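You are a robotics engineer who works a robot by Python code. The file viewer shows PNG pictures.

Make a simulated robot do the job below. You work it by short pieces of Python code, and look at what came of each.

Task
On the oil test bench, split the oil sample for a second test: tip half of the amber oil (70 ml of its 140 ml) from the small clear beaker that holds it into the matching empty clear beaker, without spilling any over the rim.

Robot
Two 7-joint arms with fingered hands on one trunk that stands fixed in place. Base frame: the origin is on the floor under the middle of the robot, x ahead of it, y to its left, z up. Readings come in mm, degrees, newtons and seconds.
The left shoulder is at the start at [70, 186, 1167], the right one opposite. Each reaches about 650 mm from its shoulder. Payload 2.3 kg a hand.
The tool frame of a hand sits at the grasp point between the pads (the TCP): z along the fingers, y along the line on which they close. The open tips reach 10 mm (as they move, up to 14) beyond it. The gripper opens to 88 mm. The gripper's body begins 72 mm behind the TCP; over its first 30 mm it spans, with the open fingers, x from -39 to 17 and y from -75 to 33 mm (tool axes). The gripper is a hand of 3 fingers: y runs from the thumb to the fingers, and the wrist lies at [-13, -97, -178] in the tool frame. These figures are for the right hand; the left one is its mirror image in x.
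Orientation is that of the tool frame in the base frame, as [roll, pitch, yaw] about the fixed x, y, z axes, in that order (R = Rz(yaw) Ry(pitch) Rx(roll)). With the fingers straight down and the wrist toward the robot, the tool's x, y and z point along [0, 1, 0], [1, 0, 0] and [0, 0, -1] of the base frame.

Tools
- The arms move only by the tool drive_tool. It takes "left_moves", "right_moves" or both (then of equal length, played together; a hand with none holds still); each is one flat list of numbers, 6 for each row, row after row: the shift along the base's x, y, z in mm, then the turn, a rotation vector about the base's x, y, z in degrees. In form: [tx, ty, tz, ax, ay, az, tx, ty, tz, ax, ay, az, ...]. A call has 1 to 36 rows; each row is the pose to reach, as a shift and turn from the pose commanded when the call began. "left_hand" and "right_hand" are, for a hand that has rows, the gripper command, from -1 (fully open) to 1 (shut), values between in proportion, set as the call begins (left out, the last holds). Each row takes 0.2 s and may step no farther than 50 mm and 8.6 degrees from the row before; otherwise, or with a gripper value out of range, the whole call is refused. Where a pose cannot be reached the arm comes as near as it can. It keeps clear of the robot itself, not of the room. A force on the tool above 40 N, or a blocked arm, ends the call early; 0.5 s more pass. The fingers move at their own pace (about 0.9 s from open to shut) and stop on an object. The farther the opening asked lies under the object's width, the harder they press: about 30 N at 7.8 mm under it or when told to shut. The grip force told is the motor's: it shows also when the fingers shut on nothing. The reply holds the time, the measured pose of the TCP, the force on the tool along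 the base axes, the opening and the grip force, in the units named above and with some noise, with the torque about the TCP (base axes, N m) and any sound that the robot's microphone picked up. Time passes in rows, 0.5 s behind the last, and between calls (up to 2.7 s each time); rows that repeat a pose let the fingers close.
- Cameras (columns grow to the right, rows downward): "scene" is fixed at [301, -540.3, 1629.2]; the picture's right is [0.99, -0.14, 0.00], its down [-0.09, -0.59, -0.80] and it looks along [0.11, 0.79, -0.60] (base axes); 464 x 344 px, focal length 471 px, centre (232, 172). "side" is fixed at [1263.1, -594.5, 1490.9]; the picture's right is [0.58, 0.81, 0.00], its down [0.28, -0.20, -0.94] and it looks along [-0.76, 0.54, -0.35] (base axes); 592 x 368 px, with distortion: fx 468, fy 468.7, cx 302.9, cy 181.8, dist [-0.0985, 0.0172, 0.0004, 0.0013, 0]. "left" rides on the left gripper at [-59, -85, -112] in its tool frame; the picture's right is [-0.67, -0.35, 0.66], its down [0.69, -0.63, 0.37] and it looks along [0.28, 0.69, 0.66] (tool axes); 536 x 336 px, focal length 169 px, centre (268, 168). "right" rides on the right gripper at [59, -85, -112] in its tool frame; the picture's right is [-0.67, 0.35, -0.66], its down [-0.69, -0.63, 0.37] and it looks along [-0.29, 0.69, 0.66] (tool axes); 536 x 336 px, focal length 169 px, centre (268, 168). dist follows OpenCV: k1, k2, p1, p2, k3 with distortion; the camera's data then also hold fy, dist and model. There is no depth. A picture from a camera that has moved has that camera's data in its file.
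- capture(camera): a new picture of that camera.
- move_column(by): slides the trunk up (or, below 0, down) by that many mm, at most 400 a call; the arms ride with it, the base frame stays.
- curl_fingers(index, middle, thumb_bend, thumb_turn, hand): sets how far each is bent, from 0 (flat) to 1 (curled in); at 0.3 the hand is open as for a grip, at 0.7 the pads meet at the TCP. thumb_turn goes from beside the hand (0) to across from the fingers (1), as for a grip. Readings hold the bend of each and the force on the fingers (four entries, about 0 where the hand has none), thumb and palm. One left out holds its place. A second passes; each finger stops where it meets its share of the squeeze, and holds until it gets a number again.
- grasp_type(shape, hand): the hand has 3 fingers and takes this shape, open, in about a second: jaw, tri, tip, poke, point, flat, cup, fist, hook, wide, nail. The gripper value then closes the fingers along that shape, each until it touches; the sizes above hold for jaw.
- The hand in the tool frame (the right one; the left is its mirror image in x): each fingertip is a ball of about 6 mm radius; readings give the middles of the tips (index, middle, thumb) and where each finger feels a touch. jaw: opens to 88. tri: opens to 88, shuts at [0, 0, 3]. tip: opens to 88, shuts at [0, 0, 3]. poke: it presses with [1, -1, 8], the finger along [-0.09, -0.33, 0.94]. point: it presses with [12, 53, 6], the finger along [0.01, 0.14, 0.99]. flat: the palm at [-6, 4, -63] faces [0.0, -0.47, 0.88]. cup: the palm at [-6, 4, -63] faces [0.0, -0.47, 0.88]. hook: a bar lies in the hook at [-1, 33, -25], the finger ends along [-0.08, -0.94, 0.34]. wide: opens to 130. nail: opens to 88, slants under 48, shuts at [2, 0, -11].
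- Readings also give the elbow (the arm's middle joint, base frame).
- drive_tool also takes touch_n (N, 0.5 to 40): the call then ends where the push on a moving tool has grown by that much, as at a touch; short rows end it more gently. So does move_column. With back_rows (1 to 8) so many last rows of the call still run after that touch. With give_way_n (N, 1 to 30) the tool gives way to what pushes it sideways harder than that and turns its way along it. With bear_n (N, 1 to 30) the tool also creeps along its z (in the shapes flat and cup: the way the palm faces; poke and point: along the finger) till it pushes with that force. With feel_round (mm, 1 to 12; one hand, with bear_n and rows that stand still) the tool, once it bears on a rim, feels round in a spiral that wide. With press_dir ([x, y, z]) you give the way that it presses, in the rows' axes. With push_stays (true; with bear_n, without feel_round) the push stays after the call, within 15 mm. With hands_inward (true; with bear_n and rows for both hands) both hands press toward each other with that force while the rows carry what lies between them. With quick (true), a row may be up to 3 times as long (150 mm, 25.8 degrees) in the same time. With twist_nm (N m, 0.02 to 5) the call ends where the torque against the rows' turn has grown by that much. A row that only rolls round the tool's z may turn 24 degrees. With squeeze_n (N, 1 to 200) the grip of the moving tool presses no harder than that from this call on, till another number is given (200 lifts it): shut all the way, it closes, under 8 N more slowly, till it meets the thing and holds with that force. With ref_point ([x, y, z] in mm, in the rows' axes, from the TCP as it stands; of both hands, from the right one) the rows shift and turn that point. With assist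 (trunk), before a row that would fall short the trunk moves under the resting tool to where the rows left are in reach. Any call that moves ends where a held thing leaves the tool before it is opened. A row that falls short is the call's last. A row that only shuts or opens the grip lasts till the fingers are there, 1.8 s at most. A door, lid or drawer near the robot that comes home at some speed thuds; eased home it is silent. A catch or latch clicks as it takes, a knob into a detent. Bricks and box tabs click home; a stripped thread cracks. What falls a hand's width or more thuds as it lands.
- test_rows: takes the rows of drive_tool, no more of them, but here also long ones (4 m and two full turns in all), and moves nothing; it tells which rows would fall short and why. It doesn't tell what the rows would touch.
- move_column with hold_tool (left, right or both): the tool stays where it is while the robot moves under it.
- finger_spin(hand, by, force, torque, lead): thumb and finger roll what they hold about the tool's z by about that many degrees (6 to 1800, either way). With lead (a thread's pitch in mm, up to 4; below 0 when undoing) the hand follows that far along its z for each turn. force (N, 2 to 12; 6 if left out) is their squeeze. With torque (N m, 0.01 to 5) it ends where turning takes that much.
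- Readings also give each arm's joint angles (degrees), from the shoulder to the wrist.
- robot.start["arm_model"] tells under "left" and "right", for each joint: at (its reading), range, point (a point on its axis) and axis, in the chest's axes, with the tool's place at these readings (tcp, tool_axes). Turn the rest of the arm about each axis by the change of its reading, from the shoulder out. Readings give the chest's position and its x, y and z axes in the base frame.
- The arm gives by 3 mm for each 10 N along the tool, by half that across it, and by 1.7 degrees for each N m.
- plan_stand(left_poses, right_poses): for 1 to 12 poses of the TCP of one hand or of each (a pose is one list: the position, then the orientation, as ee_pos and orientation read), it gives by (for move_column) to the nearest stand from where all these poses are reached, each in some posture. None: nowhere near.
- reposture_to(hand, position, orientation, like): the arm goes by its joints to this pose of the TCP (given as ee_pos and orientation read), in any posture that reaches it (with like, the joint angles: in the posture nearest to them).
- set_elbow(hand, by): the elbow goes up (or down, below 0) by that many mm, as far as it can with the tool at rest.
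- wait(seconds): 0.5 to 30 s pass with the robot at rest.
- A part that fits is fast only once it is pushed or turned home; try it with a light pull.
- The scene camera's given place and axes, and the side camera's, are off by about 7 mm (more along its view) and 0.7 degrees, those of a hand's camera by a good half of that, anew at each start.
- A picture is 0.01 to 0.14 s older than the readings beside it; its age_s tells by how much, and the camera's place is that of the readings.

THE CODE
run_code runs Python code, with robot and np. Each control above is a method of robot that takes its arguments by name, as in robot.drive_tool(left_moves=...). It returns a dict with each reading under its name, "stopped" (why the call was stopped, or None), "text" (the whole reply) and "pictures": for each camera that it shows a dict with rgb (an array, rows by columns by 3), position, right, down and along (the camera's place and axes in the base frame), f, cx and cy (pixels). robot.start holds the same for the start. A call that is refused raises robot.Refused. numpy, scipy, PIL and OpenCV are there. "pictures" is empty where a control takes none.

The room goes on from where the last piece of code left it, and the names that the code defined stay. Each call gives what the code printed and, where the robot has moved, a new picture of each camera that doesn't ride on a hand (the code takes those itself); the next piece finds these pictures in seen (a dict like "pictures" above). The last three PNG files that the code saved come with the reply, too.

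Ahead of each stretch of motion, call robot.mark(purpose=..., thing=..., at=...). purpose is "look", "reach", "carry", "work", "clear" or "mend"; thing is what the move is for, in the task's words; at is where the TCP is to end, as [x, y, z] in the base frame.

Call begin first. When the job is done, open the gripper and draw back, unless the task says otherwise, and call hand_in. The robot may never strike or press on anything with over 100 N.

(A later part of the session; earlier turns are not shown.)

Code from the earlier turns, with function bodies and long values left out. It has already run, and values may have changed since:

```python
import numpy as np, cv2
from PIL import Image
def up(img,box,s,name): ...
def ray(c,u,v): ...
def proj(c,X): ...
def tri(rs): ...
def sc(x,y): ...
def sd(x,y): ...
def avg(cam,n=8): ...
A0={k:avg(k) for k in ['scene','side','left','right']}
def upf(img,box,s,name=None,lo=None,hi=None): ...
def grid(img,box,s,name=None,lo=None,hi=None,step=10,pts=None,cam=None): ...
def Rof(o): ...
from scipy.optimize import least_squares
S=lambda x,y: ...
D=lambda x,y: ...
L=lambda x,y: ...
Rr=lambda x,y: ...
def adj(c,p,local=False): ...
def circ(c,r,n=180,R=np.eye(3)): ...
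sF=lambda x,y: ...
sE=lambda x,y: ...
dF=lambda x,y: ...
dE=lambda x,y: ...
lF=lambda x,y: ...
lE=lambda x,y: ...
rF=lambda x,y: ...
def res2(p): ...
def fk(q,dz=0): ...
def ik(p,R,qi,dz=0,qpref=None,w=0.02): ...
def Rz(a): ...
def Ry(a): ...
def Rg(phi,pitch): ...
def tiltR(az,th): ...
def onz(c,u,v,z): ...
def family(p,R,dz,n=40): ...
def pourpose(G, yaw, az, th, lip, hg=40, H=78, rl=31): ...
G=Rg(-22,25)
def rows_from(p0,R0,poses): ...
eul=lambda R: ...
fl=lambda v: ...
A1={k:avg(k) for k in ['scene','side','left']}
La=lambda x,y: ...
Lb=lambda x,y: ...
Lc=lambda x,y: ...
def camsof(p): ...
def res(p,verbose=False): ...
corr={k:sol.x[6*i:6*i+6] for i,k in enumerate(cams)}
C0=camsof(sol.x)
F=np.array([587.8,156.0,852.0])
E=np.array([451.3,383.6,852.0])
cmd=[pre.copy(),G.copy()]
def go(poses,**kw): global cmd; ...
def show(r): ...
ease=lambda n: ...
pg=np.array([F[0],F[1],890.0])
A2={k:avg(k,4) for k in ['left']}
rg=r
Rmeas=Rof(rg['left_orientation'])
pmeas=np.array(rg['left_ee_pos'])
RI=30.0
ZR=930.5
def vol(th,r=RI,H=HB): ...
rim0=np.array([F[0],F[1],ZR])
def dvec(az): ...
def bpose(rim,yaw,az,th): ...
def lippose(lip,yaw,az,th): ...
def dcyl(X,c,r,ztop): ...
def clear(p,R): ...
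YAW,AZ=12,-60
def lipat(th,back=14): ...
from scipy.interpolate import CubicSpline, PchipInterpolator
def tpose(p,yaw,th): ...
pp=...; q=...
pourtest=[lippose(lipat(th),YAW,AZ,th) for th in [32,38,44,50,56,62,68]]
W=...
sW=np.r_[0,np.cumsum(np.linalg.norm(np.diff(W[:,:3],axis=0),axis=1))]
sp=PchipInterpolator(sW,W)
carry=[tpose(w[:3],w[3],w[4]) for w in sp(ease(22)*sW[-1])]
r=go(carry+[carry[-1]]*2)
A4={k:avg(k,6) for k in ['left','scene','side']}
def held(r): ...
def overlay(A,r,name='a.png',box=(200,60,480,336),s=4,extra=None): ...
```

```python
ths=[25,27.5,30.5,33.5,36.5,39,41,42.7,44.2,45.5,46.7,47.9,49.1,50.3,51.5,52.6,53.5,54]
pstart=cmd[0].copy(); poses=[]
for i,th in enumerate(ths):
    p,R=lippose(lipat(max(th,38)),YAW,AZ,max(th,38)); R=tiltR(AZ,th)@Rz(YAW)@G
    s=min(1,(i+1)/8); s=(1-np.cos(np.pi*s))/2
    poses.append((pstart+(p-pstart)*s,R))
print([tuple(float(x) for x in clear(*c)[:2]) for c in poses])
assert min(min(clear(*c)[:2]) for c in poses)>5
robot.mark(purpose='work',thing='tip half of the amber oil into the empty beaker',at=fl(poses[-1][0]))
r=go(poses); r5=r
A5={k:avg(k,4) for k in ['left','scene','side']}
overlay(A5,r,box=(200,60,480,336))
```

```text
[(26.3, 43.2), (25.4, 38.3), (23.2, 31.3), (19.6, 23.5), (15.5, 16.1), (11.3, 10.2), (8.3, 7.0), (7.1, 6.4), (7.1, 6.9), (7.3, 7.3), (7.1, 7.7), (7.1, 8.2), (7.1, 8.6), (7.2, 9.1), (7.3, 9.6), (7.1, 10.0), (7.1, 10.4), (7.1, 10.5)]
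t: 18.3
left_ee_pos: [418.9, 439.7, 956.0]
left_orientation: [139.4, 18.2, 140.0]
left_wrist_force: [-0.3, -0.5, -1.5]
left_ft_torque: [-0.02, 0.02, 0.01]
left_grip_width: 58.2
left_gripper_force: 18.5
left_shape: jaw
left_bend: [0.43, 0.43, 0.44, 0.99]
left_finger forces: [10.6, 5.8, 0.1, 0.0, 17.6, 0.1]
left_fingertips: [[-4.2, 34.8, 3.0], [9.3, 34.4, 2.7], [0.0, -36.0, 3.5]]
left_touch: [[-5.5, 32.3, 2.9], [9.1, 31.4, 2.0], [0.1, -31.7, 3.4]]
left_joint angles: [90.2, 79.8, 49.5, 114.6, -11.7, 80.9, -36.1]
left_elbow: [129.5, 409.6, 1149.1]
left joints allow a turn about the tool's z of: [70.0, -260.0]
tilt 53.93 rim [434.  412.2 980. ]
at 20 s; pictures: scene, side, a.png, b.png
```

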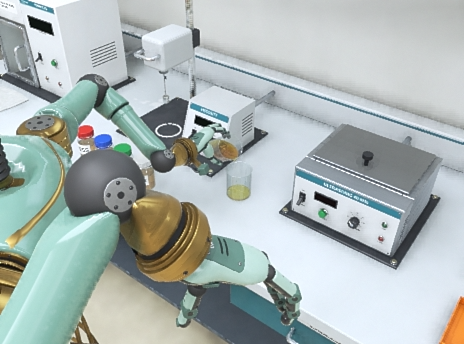

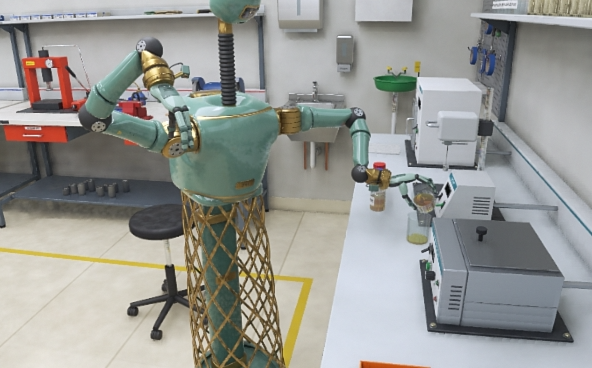

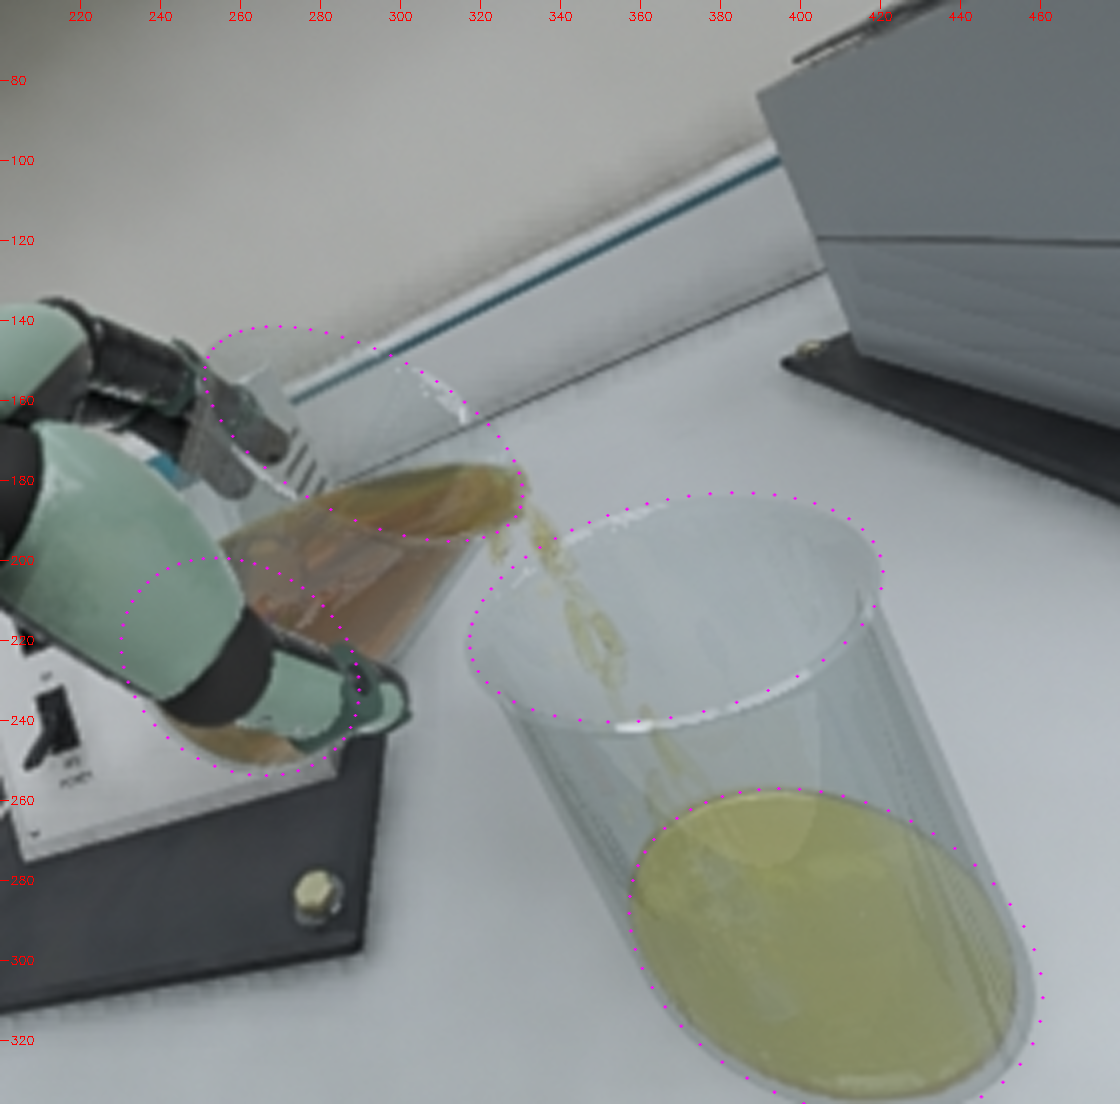

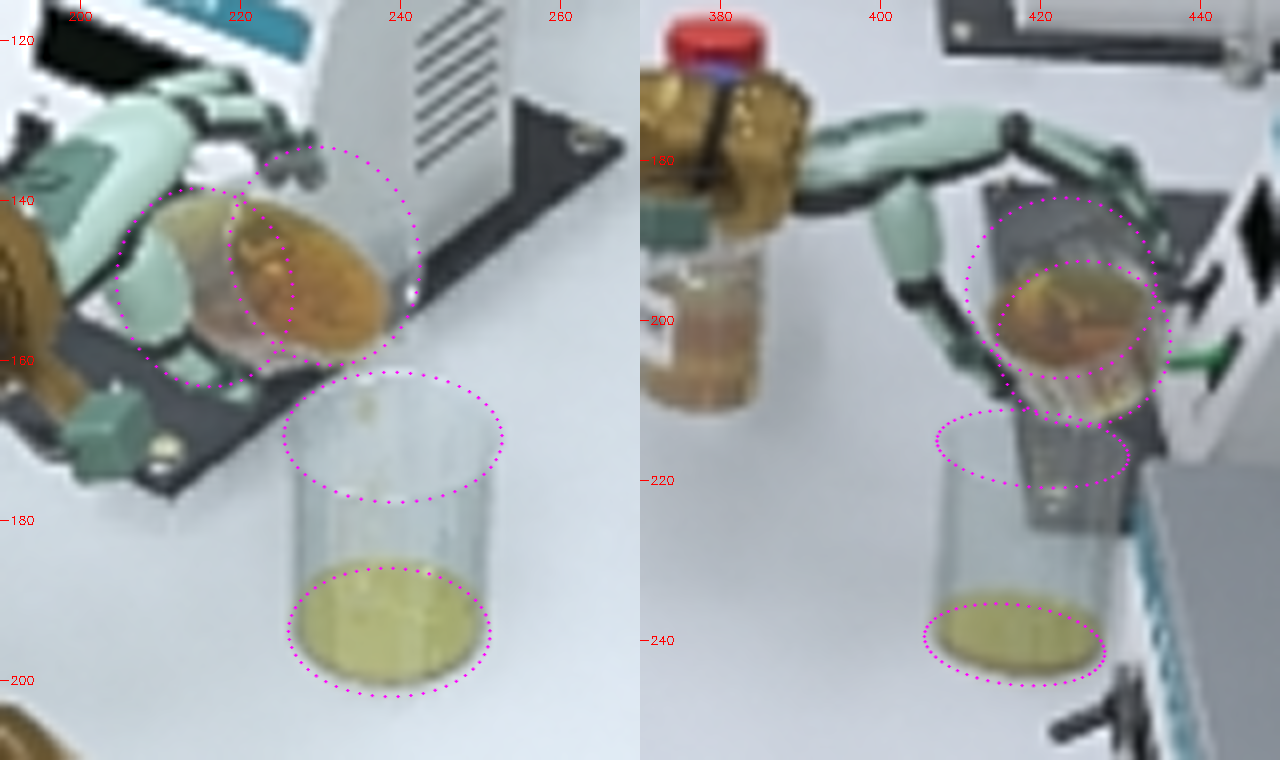

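```python
A6={k:avg(k,6) for k in ['left','scene','side']}
def yel(img): 
    img=img.astype(np.float32); return (img[...,0]+img[...,1])/2-img[...,2]
def levelview(A,zs,name='a.png'):
    c=adj(A['left'],corr['left'])
    pts=np.vstack([circ([*E[:2],z],RI,60) for z in zs]+[circ([*E[:2],ZR],33.8,50)])
    a=grid(c['rgb'],(300,165,480,336),6,name,step=20,pts=proj(c,pts))
    a=grid(A['scene']['rgb'],(215,150,265,210),12,step=20,pts=proj(C0['scene'],pts[::2]))
    b=grid(A['side']['rgb'],(395,198,445,258),12,step=20,pts=proj(C0['side'],pts[::2]))
    Image.fromarray(np.hstack([a,b])).save('b.png')
levelview(A6,[853.5,859])
Image.fromarray(np.hstack([upf(yel(A['left']['rgb']),(300,165,480,336),4,None,-15,50) for A in (A5,A6)])).save('c.png')
```

```text
at 25 s; pictures: a.png, b.png, c.png
```

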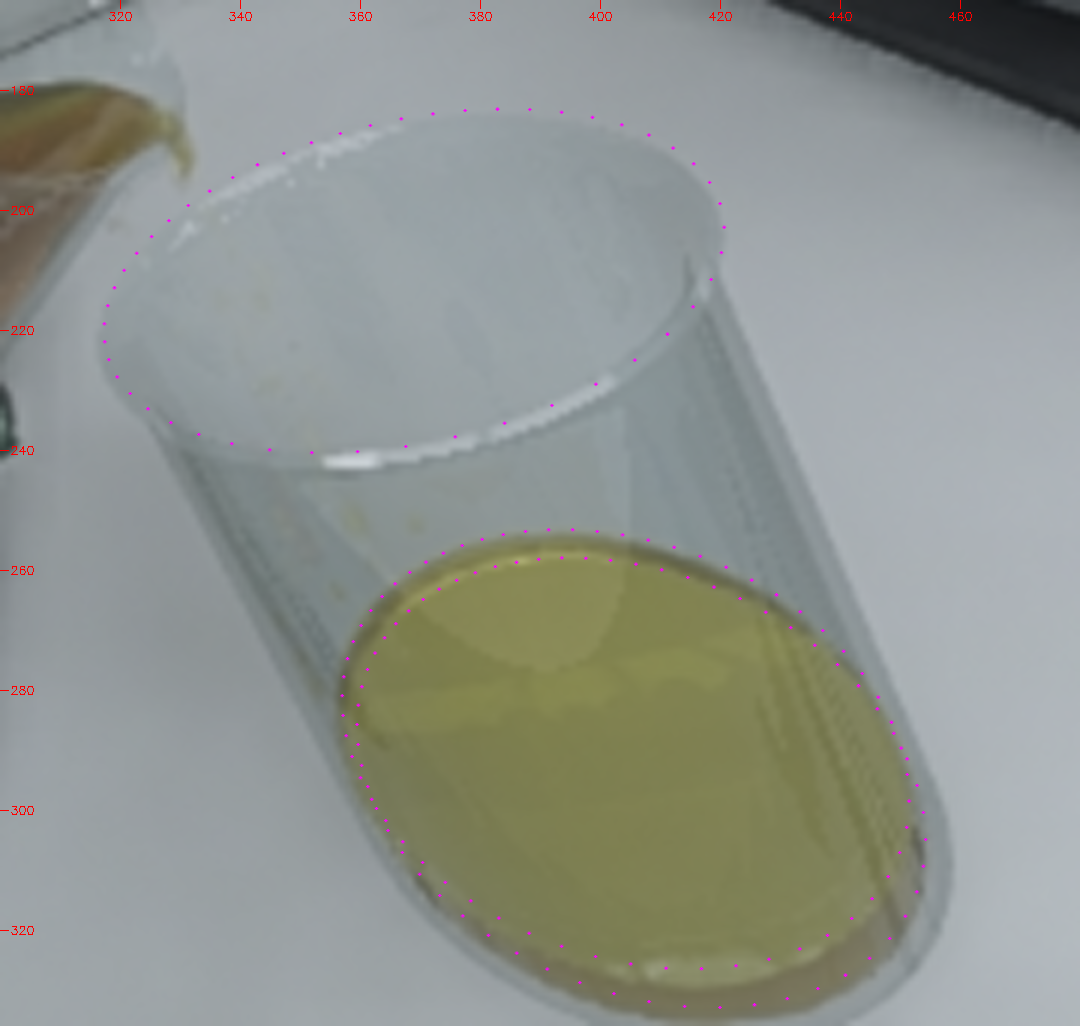

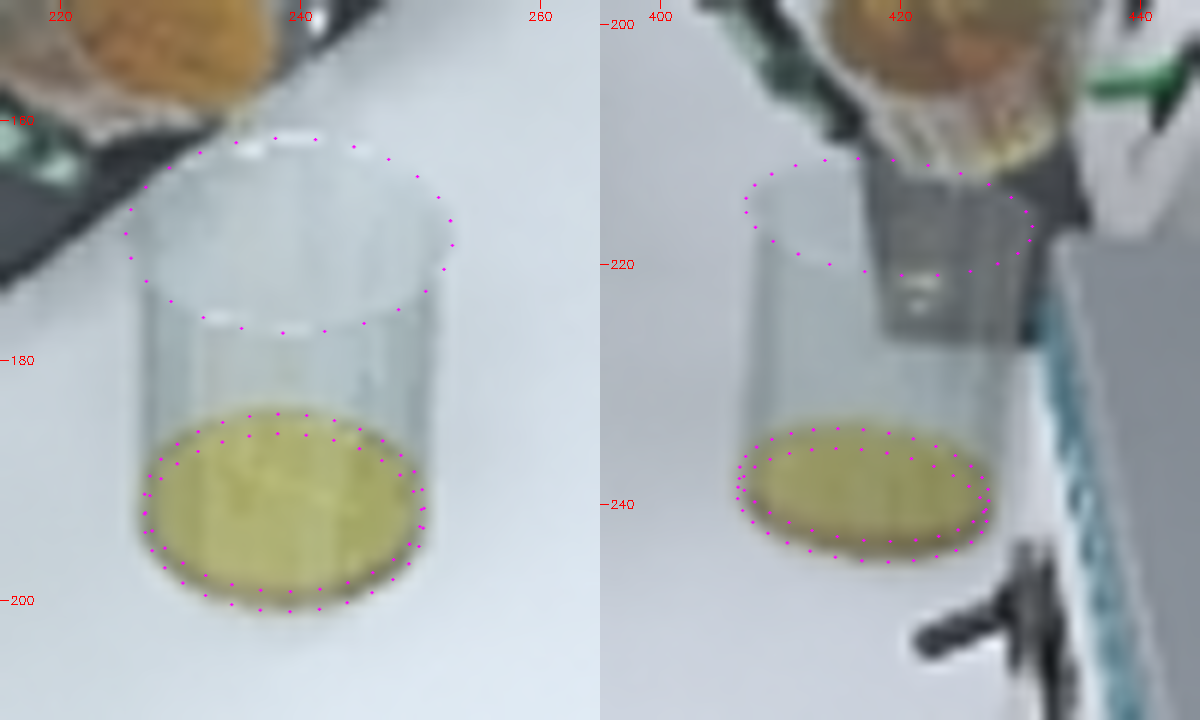

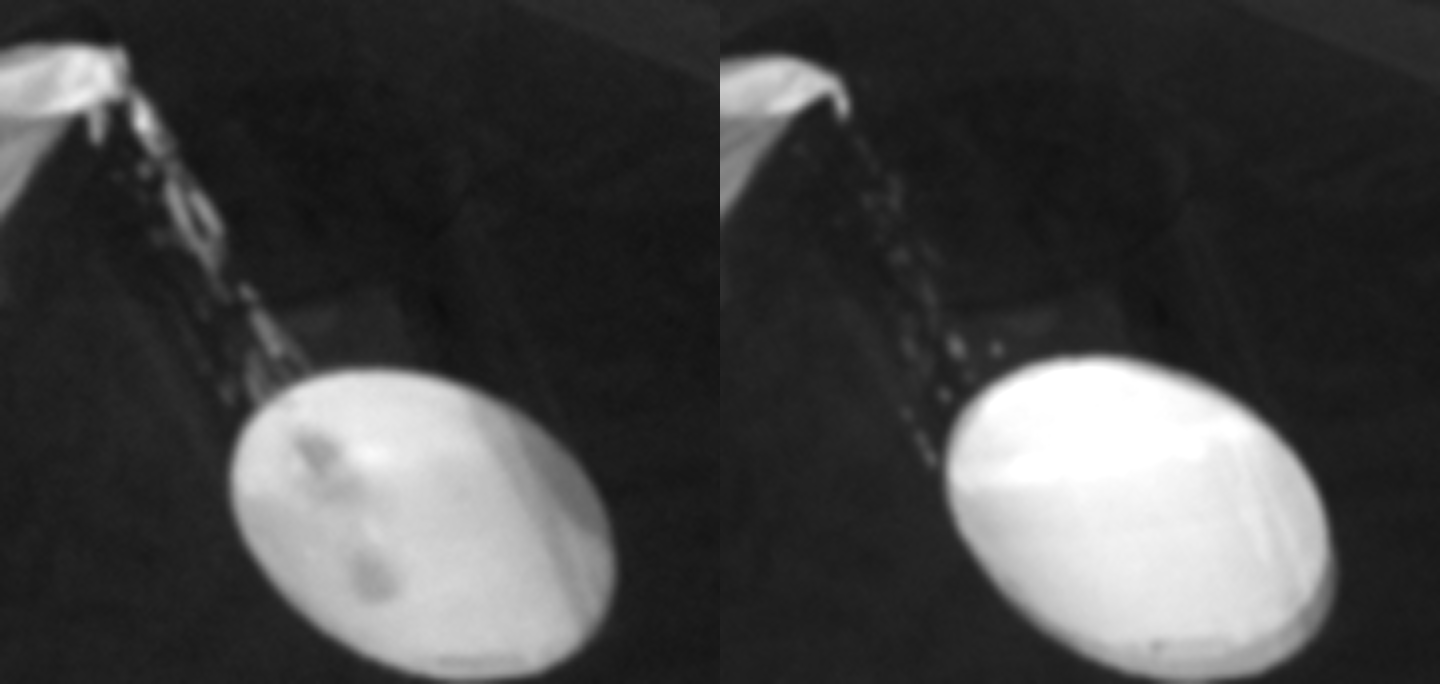

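```python
from scipy.ndimage import map_coordinates, gaussian_filter
from scipy.spatial import ConvexHull
def hullpts(c,xy,zb,zt,r):
    q=np.vstack([proj(c,circ([*xy,zb],r,120)),proj(c,circ([*xy,zt],r,120))]); h=ConvexHull(q); return q[h.vertices],h.equations
def edges(c,xy,zb,zt,r,w=4,keep=None,minc=12):
    Y=yel(c['rgb']); q,_=hullpts(c,xy,zb,zt,r); out=[]
    q=np.vstack([q,q[:1]]); s=np.r_[0,np.cumsum(np.linalg.norm(np.diff(q,axis=0),axis=1))]
    t=np.arange(0,s[-1],1.5); q=np.stack([np.interp(t,s,q[:,0]),np.interp(t,s,q[:,1])],1); m=q.mean(0)
    for i in range(len(q)):
        tg=q[(i+1)%len(q)]-q[i-1]; n=np.array([tg[1],-tg[0]]); n/=np.linalg.norm(n)
        if n@(q[i]-m)<0: n=-n
        d=np.linspace(-w,w,int(20*w)+1); pp=q[i]+d[:,None]*n
        if pp[:,1].max()>Y.shape[0]-0.6 or pp[:,0].max()>Y.shape[1]-0.6: continue
        v=map_coordinates(Y,[pp[:,1]-.5,pp[:,0]-.5],order=3,mode='nearest'); g=-np.gradient(v,d)
        j=g.argmax()
        if j<5 or j>len(d)-6 or v[:j].max()-v[j:].min()<minc: continue
        a,b=max(0,j-12),min(len(d),j+13); ww=np.clip(g[a:b]-0.3*g[j],0,None); e=q[i]+n*(ww@d[a:b])/ww.sum()
        if keep is None or keep(e): out.append(e)
    return np.array(out)
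def sdist(c,e,xy,zb,zt,r):
    _,eq=hullpts(c,xy,zb,zt,r); return (e@eq[:,:2].T+eq[:,2]).max(1)
def camc(A,k): return adj(A[k],corr[k])
def fitcyl(c,xy,zb,zt,r,free='xyzt',keep=None,w=4):
    p=np.array([*xy,zb,zt,r],float); idx={'xyzt':[0,1,3],'bt':[2,3],'all':[0,1,3,4],'t':[3]}[free]
    for it in range(3):
        e=edges(c,p[:2],*p[2:],keep=keep,w=w)
        def f(x):
            q=p.copy(); q[idx]=x; return sdist(c,e,q[:2],*q[2:])
        s=least_squares(f,p[idx],loss='cauchy',f_scale=0.3,diff_step=1e-5); p[idx]=s.x
    return p,len(e),np.median(np.abs(s.fun))
for nm,A,zt in [('A5',A5,855),('A6',A6,859)]:
    for k in ['left','scene','side']:
        p,n,m=fitcyl(camc(A,k),E[:2],853,zt,30,'all',w=4 if k=='left' else 2.5); print(nm,k,p.round(2),'h',(p[3]-p[2]).round(2),'V',(np.pi*p[4]**2*(p[3]-p[2])/1000).round(1),n,round(m,2))
for nm,A,k in [('A0',A0,'left'),('A0',A0,'right'),('A0',A0,'scene'),('A0',A0,'side'),('A1',A1,'left'),('A2',A2,'left')]:
    p,n,m=fitcyl(camc(A,k),F[:2],853,901,30,'all',w=2.5); print(nm,k,p.round(2),'h',(p[3]-p[2]).round(2),'V',(np.pi*p[4]**2*(p[3]-p[2])/1000).round(1),n,round(m,2))
```

```text
A5 left [450.42 383.82 853.   854.46  30.27] h 1.46 V 4.2 157 0.18
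A5 scene [451.16 384.79 853.   857.24  28.94] h 4.24 V 11.2 41 0.04
A5 side [450.79 386.12 853.   857.42  28.8 ] h 4.42 V 11.5 34 0.06
A6 left [450.09 383.34 853.   858.95  29.91] h 5.95 V 16.7 160 0.19
A6 scene [451.15 385.32 853.   859.17  28.71] h 6.17 V 16.0 42 0.08
A6 side [451.14 385.61 853.   860.31  28.31] h 7.31 V 18.4 34 0.1
A0 left [588.98 155.5  853.   899.31  28.55] h 46.31 V 118.6 51 0.1
A0 right [587.4  154.26 853.   901.17  27.8 ] h 48.17 V 116.9 72 0.2
A0 scene [587.83 155.39 853.   900.91  28.74] h 47.91 V 124.4 69 0.09
A0 side [587.78 156.54 853.   899.72  29.16] h 46.72 V 124.8 63 0.1
A1 left [587.84 155.32 853.   899.08  29.64] h 46.08 V 127.1 92 0.26
A2 left [587.81 155.01 853.   899.99  29.78] h 46.99 V 131.0 102 0.29
at 25 s; pictures: none, as the robot has not moved
```

```python
ZB=852.7
def gauge(c,zt0):
    c=adj(c,corr['left']); best=None
    # coarse: topmost yellow boundary along the beaker's axis direction
    Y=gaussian_filter(yel(c['rgb']),1); zs=np.arange(853,895,0.5); sc_=[]
    far=E[:2]-c['position'][:2]; a0=np.arctan2(far[1],far[0]); aa=a0+np.radians(np.linspace(-50,10,25))
    for z in zs:
        f=lambda dz:map_coordinates(Y,(proj(c,np.stack([450.3+30*np.cos(aa),383.5+30*np.sin(aa),0*aa+z+dz],1))-.5).T[::-1],order=1)
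        sc_.append(np.median(f(-1.5)-f(1.5)))
    zt=zs[int(np.argmax(sc_))]
    p,n,m=fitcyl(c,(450.3,383.5),ZB,zt,30.05,'xyzt')
    return p,140*(p[3]-ZB)/(900.3-ZB),zt
print(gauge(A6['left'],859))
ths=[54.6,55.6,56.7,57.8,58.9,60,61,62,62.9,63.6,64]
poses=[lippose(lipat(th,back=14-6*min(1,(i+1)/6)),YAW,AZ,th) for i,th in enumerate(ths)]
print([tuple(float(x) for x in clear(*c)[:2]) for c in poses])
assert min(min(clear(*c)[:2]) for c in poses)>5
robot.mark(purpose='work',thing='tip half of the amber oil into the empty beaker',at=fl(poses[-1][0]))
r=go(poses); r7=r
seq=[]
for i in range(6):
    c=robot.capture(camera='left')['pictures']['left']; seq.append(c)
for c in seq:
    p,V,z=gauge(c,0); print(p.round(2),round(V,1),z)
Image.fromarray(np.hstack([upf(c['rgb'],(280,150,490,336),3) for c in (seq[0],seq[-1])])).save('a.png')
```

```text
(array([450.3369828 , 383.58018235, 852.7       , 858.48310198,
        30.05      ]), np.float64(17.009123480148908), np.float64(858.5))
[(7.2, 9.9), (7.3, 9.5), (7.3, 9.1), (7.2, 8.8), (7.1, 8.4), (7.1, 8.0), (7.1, 8.3), (7.1, 8.6), (7.2, 8.9), (7.3, 9.0), (7.3, 9.2)]
t: 27.5
left_ee_pos: [422.2, 433.2, 963.7]
left_orientation: [135.9, 8.8, 139.2]
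left_wrist_force: [-0.1, 1.2, -1.6]
left_ft_torque: [0.01, -0.03, 0.01]
left_grip_width: 58.2
left_gripper_force: 17.9
left_shape: jaw
left_bend: [0.43, 0.43, 0.44, 0.99]
left_finger forces: [10.7, 5.8, 0.0, 0.0, 17.5, 0.1]
left_fingertips: [[-4.2, 34.8, 3.0], [9.3, 34.4, 2.7], [0.0, -36.0, 3.5]]
left_touch: [[-4.8, 31.5, 3.3], [8.7, 31.9, 2.7], [0.1, -32.3, 2.8]]
left_joint angles: [87.1, 76.3, 53.2, 114.6, -11.2, 87.2, -45.8]
left_elbow: [141.2, 401.3, 1150.3]
left joints allow a turn about the tool's z of: [80.0, -260.0]
[450.46 384.21 852.7  866.38  30.05] 40.2 866.5
[450.58 384.19 852.7  866.92  30.05] 41.8 867.0
[450.56 384.24 852.7  867.21  30.05] 42.7 867.5
[450.59 384.13 852.7  868.28  30.05] 45.8 868.5
[450.55 384.1  852.7  868.34  30.05] 46.0 868.5
[450.43 384.15 852.7  869.01  30.05] 48.0 869.0
at 28 s; pictures: scene, side, a.png
```

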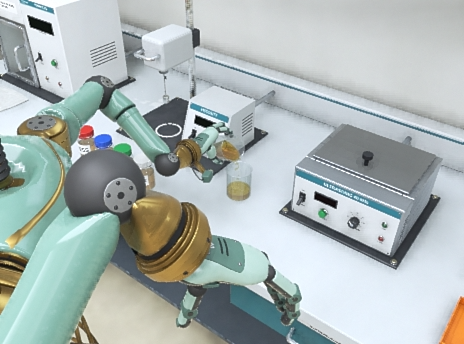

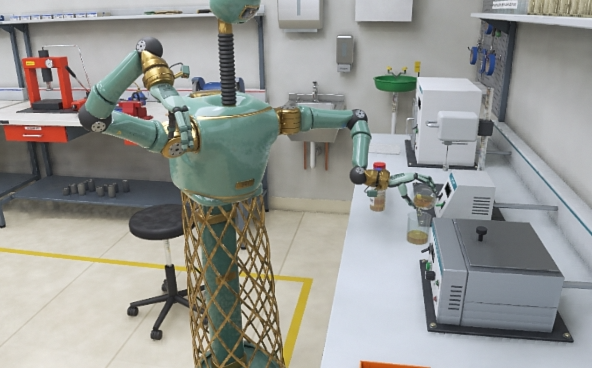

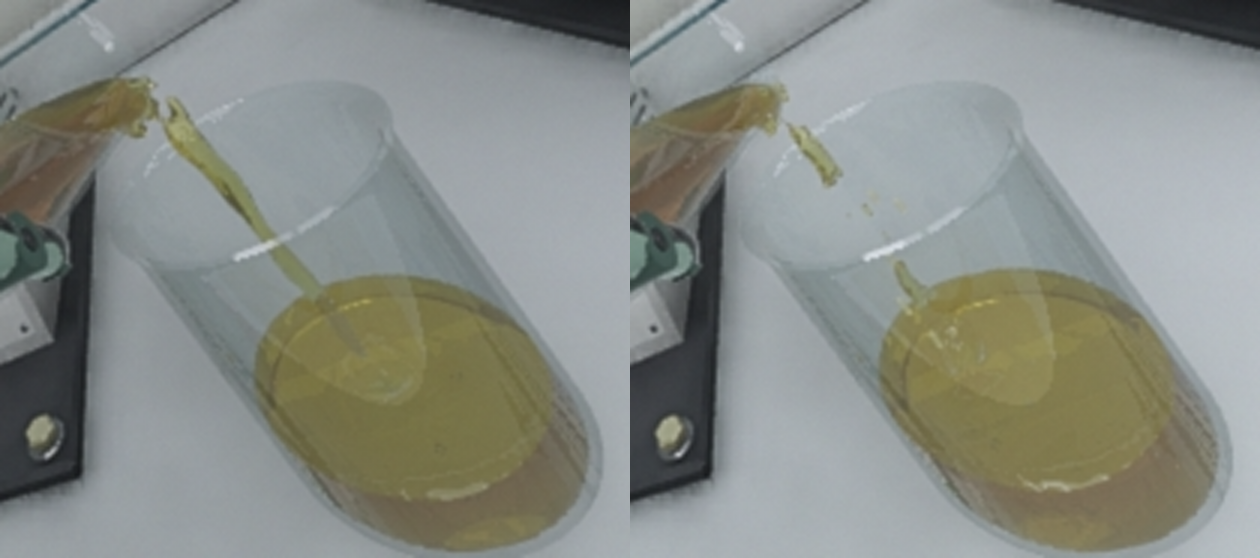

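```python
def now():
    c=robot.capture(camera='left')['pictures']['left']; p,V,z=gauge(c,0); return V,c
V0,c=now(); print('at 64 deg',round(V0,1))
thf=float(np.clip(64+(70-V0)/3.7+0.1,65,68)); print('final tilt',thf)
poses=[lippose(lipat(th,back=8),YAW,AZ,th) for th in 64+(thf-64)*ease(4)]
robot.mark(purpose='work',thing='tip half of the amber oil into the empty beaker',at=fl(poses[-1][0]))
r=go(poses); hist=[]
for i in range(25):
    V,c=now(); hist.append(round(float(V),1))
    if V>=68.8: break
print(hist)
if V>=68.0:
    poses=[lippose(lipat(th,back=8),YAW,AZ,th) for th in [thf-3,thf-7.5,thf-11,thf-13]]
    r=go(poses)
    print([round(float(now()[0]),1) for i in range(3)])
r8=r
V,c=now()
upf(c['rgb'],(230,130,490,336),4,'a.png');
```

```text
at 64 deg 56.4
final tilt 67.77674664563115
t: 32.4
left_ee_pos: [423.2, 432.1, 963.9]
left_orientation: [134.7, 5.4, 139.1]
left_wrist_force: [-0.4, -0.1, -1.5]
left_ft_torque: [-0.02, -0.01, 0.02]
left_grip_width: 58.2
left_gripper_force: 18.1
left_shape: jaw
left_bend: [0.43, 0.43, 0.45, 0.99]
left_finger forces: [10.5, 5.8, 0.1, 0.0, 17.0, 0.0]
left_fingertips: [[-4.2, 34.8, 3.0], [9.3, 34.4, 2.7], [0.0, -36.0, 3.5]]
left_touch: [[-4.6, 31.4, 3.1], [8.7, 32.2, 2.9], [0.7, -31.6, 2.7]]
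left_joint angles: [87.0, 74.6, 52.5, 114.1, -11.1, 89.4, -48.3]
left_elbow: [149.7, 400.3, 1148.8]
left joints allow a turn about the tool's z of: [70.0, -260.0]
[59.8, 68.1, 70.4]
t: 42.0
left_ee_pos: [422.7, 433.8, 960.4]
left_orientation: [138.9, 17.5, 139.9]
left_wrist_force: [0.4, 0.4, -1.3]
left_ft_torque: [-0.01, 0.01, 0.02]
left_grip_width: 54.9
left_gripper_force: 18.2
left_shape: jaw
left_bend: [0.44, 0.44, 0.49, 0.98]
left_finger forces: [10.6, 5.3, 0.0, 0.0, 16.6, 0.0]
left_fingertips: [[-4.2, 34.8, 3.0], [9.3, 34.4, 2.7], [-0.8, -36.0, 1.8]]
left_touch: [[-4.8, 32.1, 2.9], [9.1, 31.8, 2.8], [-0.3, -33.5, 1.6]]
left_joint angles: [87.4, 79.2, 53.8, 115.1, -10.8, 82.4, -38.6]
left_elbow: [131.3, 407.7, 1150.3]
left joints allow a turn about the tool's z of: [80.0, -260.0]
[81.7, 81.8, 81.9]
at 42 s; pictures: scene, side, a.png
```

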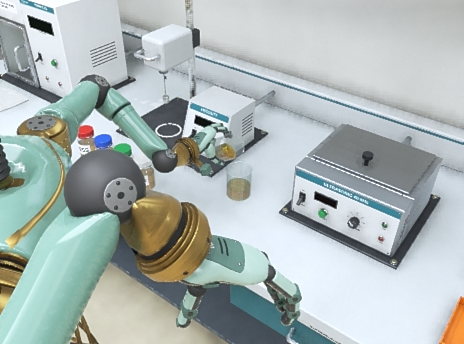

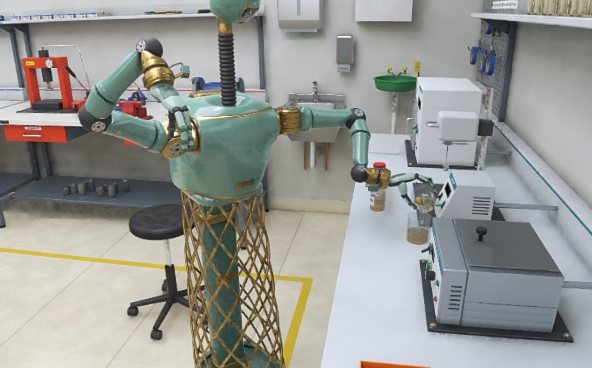

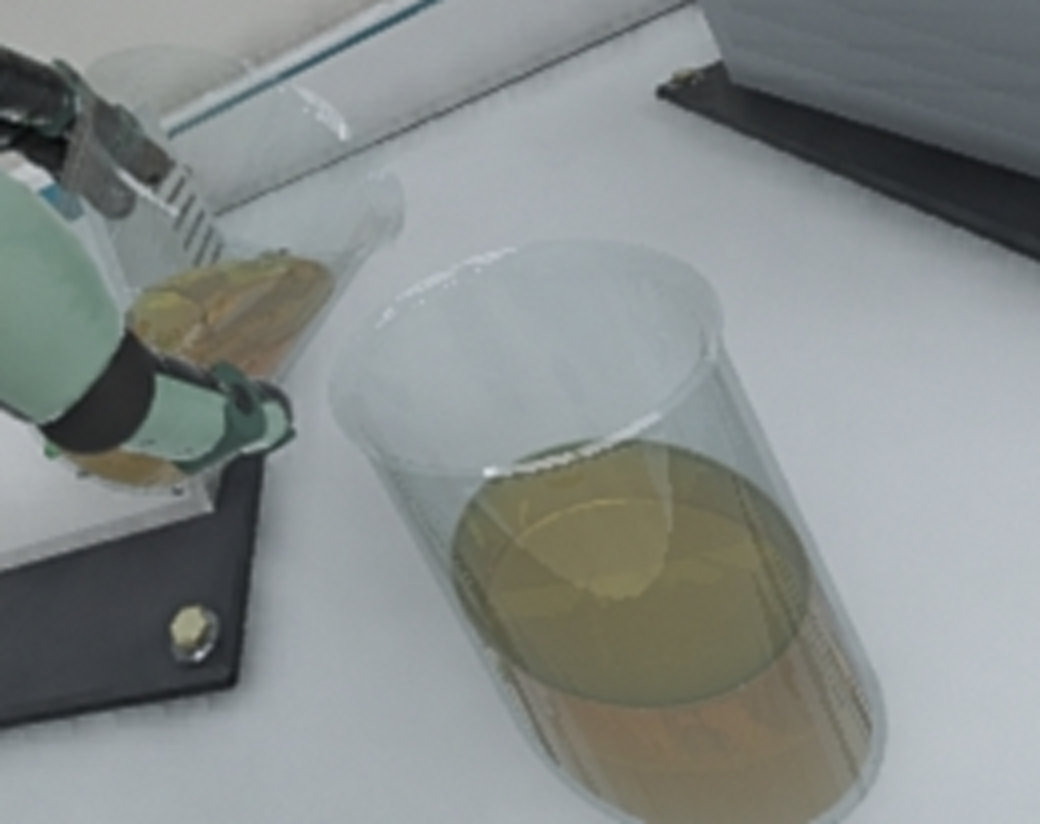

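```python
A8={k:avg(k,6) for k in ['left','scene','side']}
print(gauge(A8['left'],0))
for k in ['left','scene','side']:
    p,n,m=fitcyl(camc(A8,k),E[:2],ZB,880,30,'all',w=4 if k=='left' else 2.5); print(k,p.round(2),'h',(p[3]-p[2]).round(2),n,round(m,2))
overlay(A8,r8,box=(200,110,480,336),s=5,extra=np.vstack([circ([450.4,383.8,876.5],30,50),circ([450.4,383.8,880.5],30,50)]))
```

```text
(array([452.01261527, 383.24710727, 852.7       , 880.54489941,
        30.05      ]), np.float64(81.89676297124755), np.float64(876.0))
left [451.97 383.21 852.7  880.66  30.01] h 27.96 166 0.19
scene [451.14 384.05 852.7  880.04  28.32] h 27.34 50 0.07
side [450.28 386.1  852.7  878.23  28.88] h 25.53 42 0.1
tilt 54.75 rim [437.9 406.  984. ]
at 42 s; pictures: a.png, b.png
```

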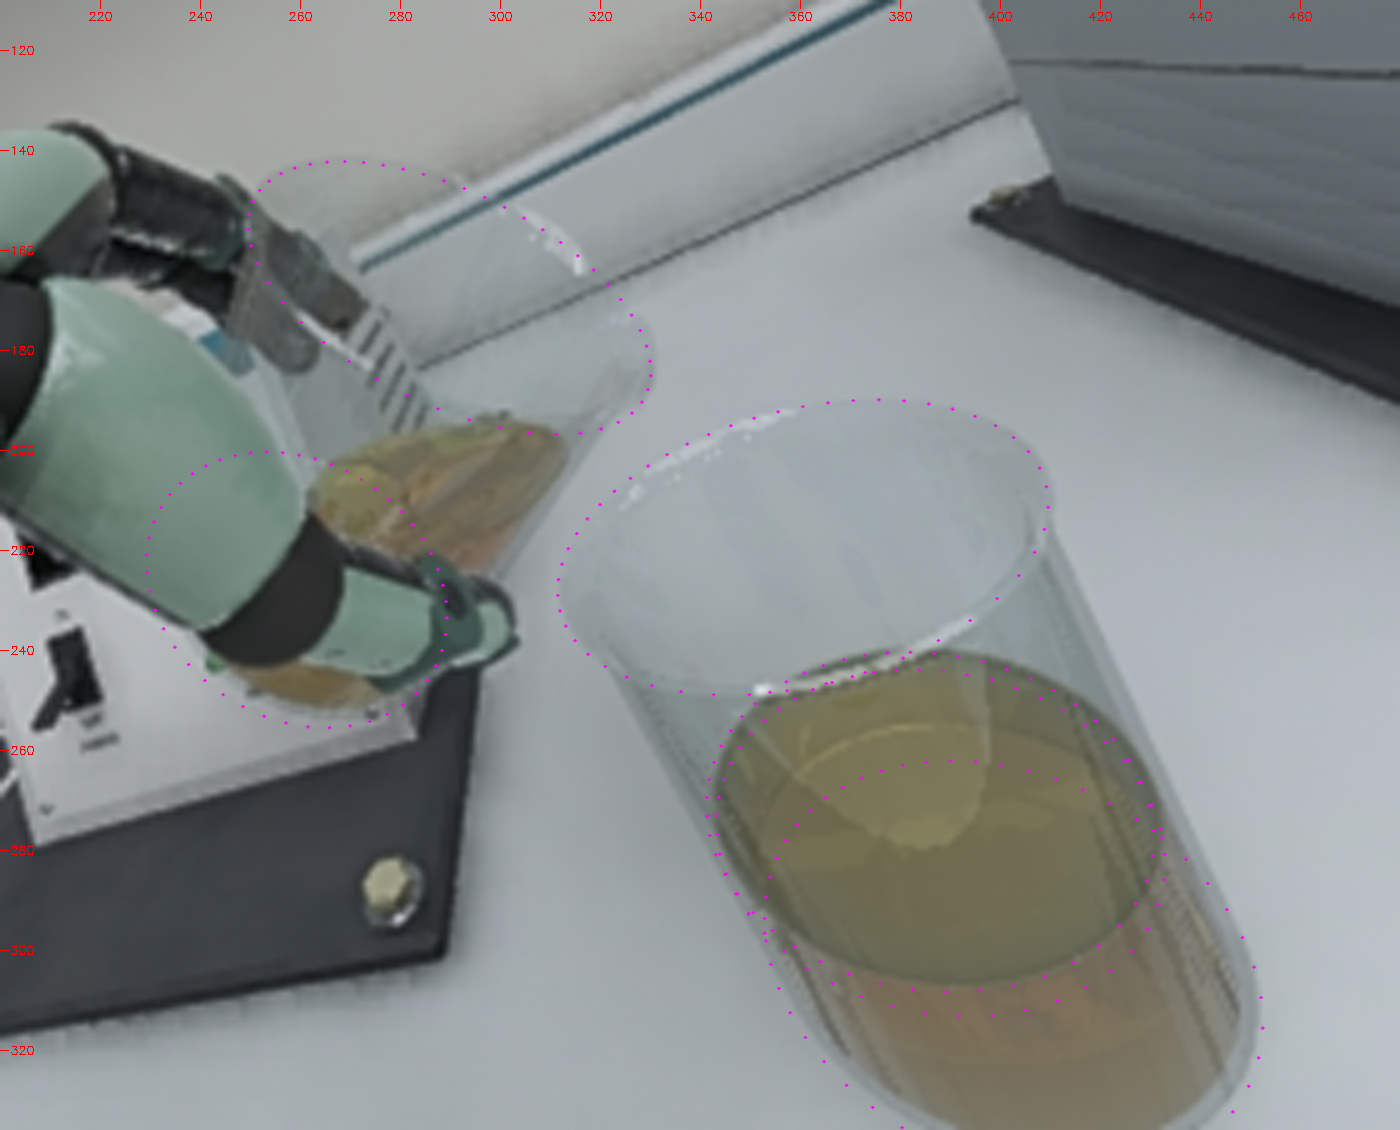

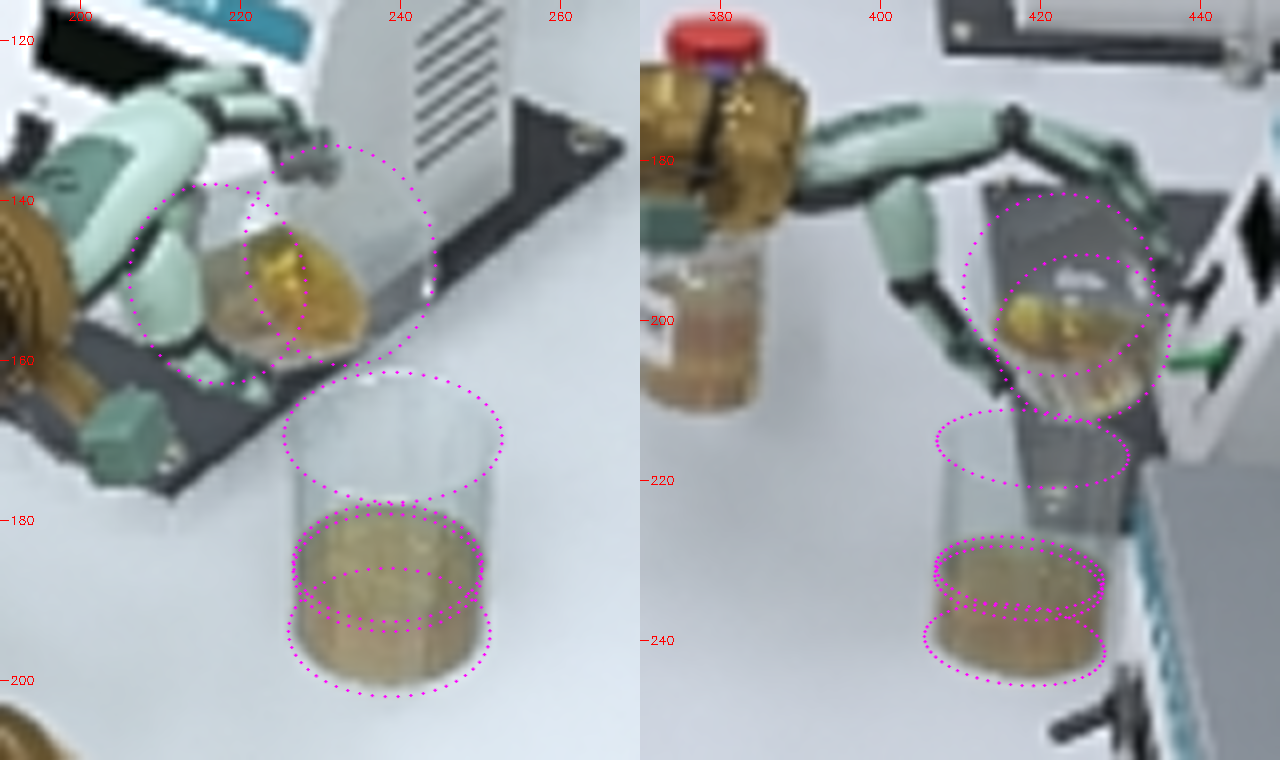

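```python
from scipy.optimize import brentq
rim,T=held(r8); th=np.degrees(np.arccos(T[2,2])); ax=T[:,2]
low=-(np.array([0,0,1.])-ax*ax[2]); low/=np.linalg.norm(low); side_=np.cross(ax,low)
def surf(V,r=30.3):
    H=brentq(lambda H:vol(th,r,H)-V,10,120); base=rim-(ZR-ZB)*ax
    a=np.linspace(0,2*np.pi,90); h=H-r*(1-np.cos(a))*np.tan(np.radians(th))
    pts=base+np.outer(r*np.cos(a),low)+np.outer(r*np.sin(a),side_)+np.outer(h,ax)
    return pts[h>0],H
ims=[];ims2=[]
for V in [58,70]:
    pts,H=surf(V); print(V,H)
    c=camc(A8,'left'); ims.append(grid(c['rgb'],(240,165,335,260),8,step=20,pts=proj(c,pts)))
    ims2.append(np.vstack([grid(A8['scene']['rgb'],(205,130,250,165),14,pts=proj(C0['scene'],pts)),grid(A8['side']['rgb'],(402,182,447,217),14,pts=proj(C0['side'],pts))]))
Image.fromarray(np.hstack(ims)).save('a.png'); Image.fromarray(np.hstack(ims2)).save('b.png')
grid(A8['left']['rgb'],(300,180,470,336),7,'c.png',60,190,step=20);
```

```text
58 60.39714960268979
70 65.67817493562691
at 42 s; pictures: a.png, b.png, c.png
```

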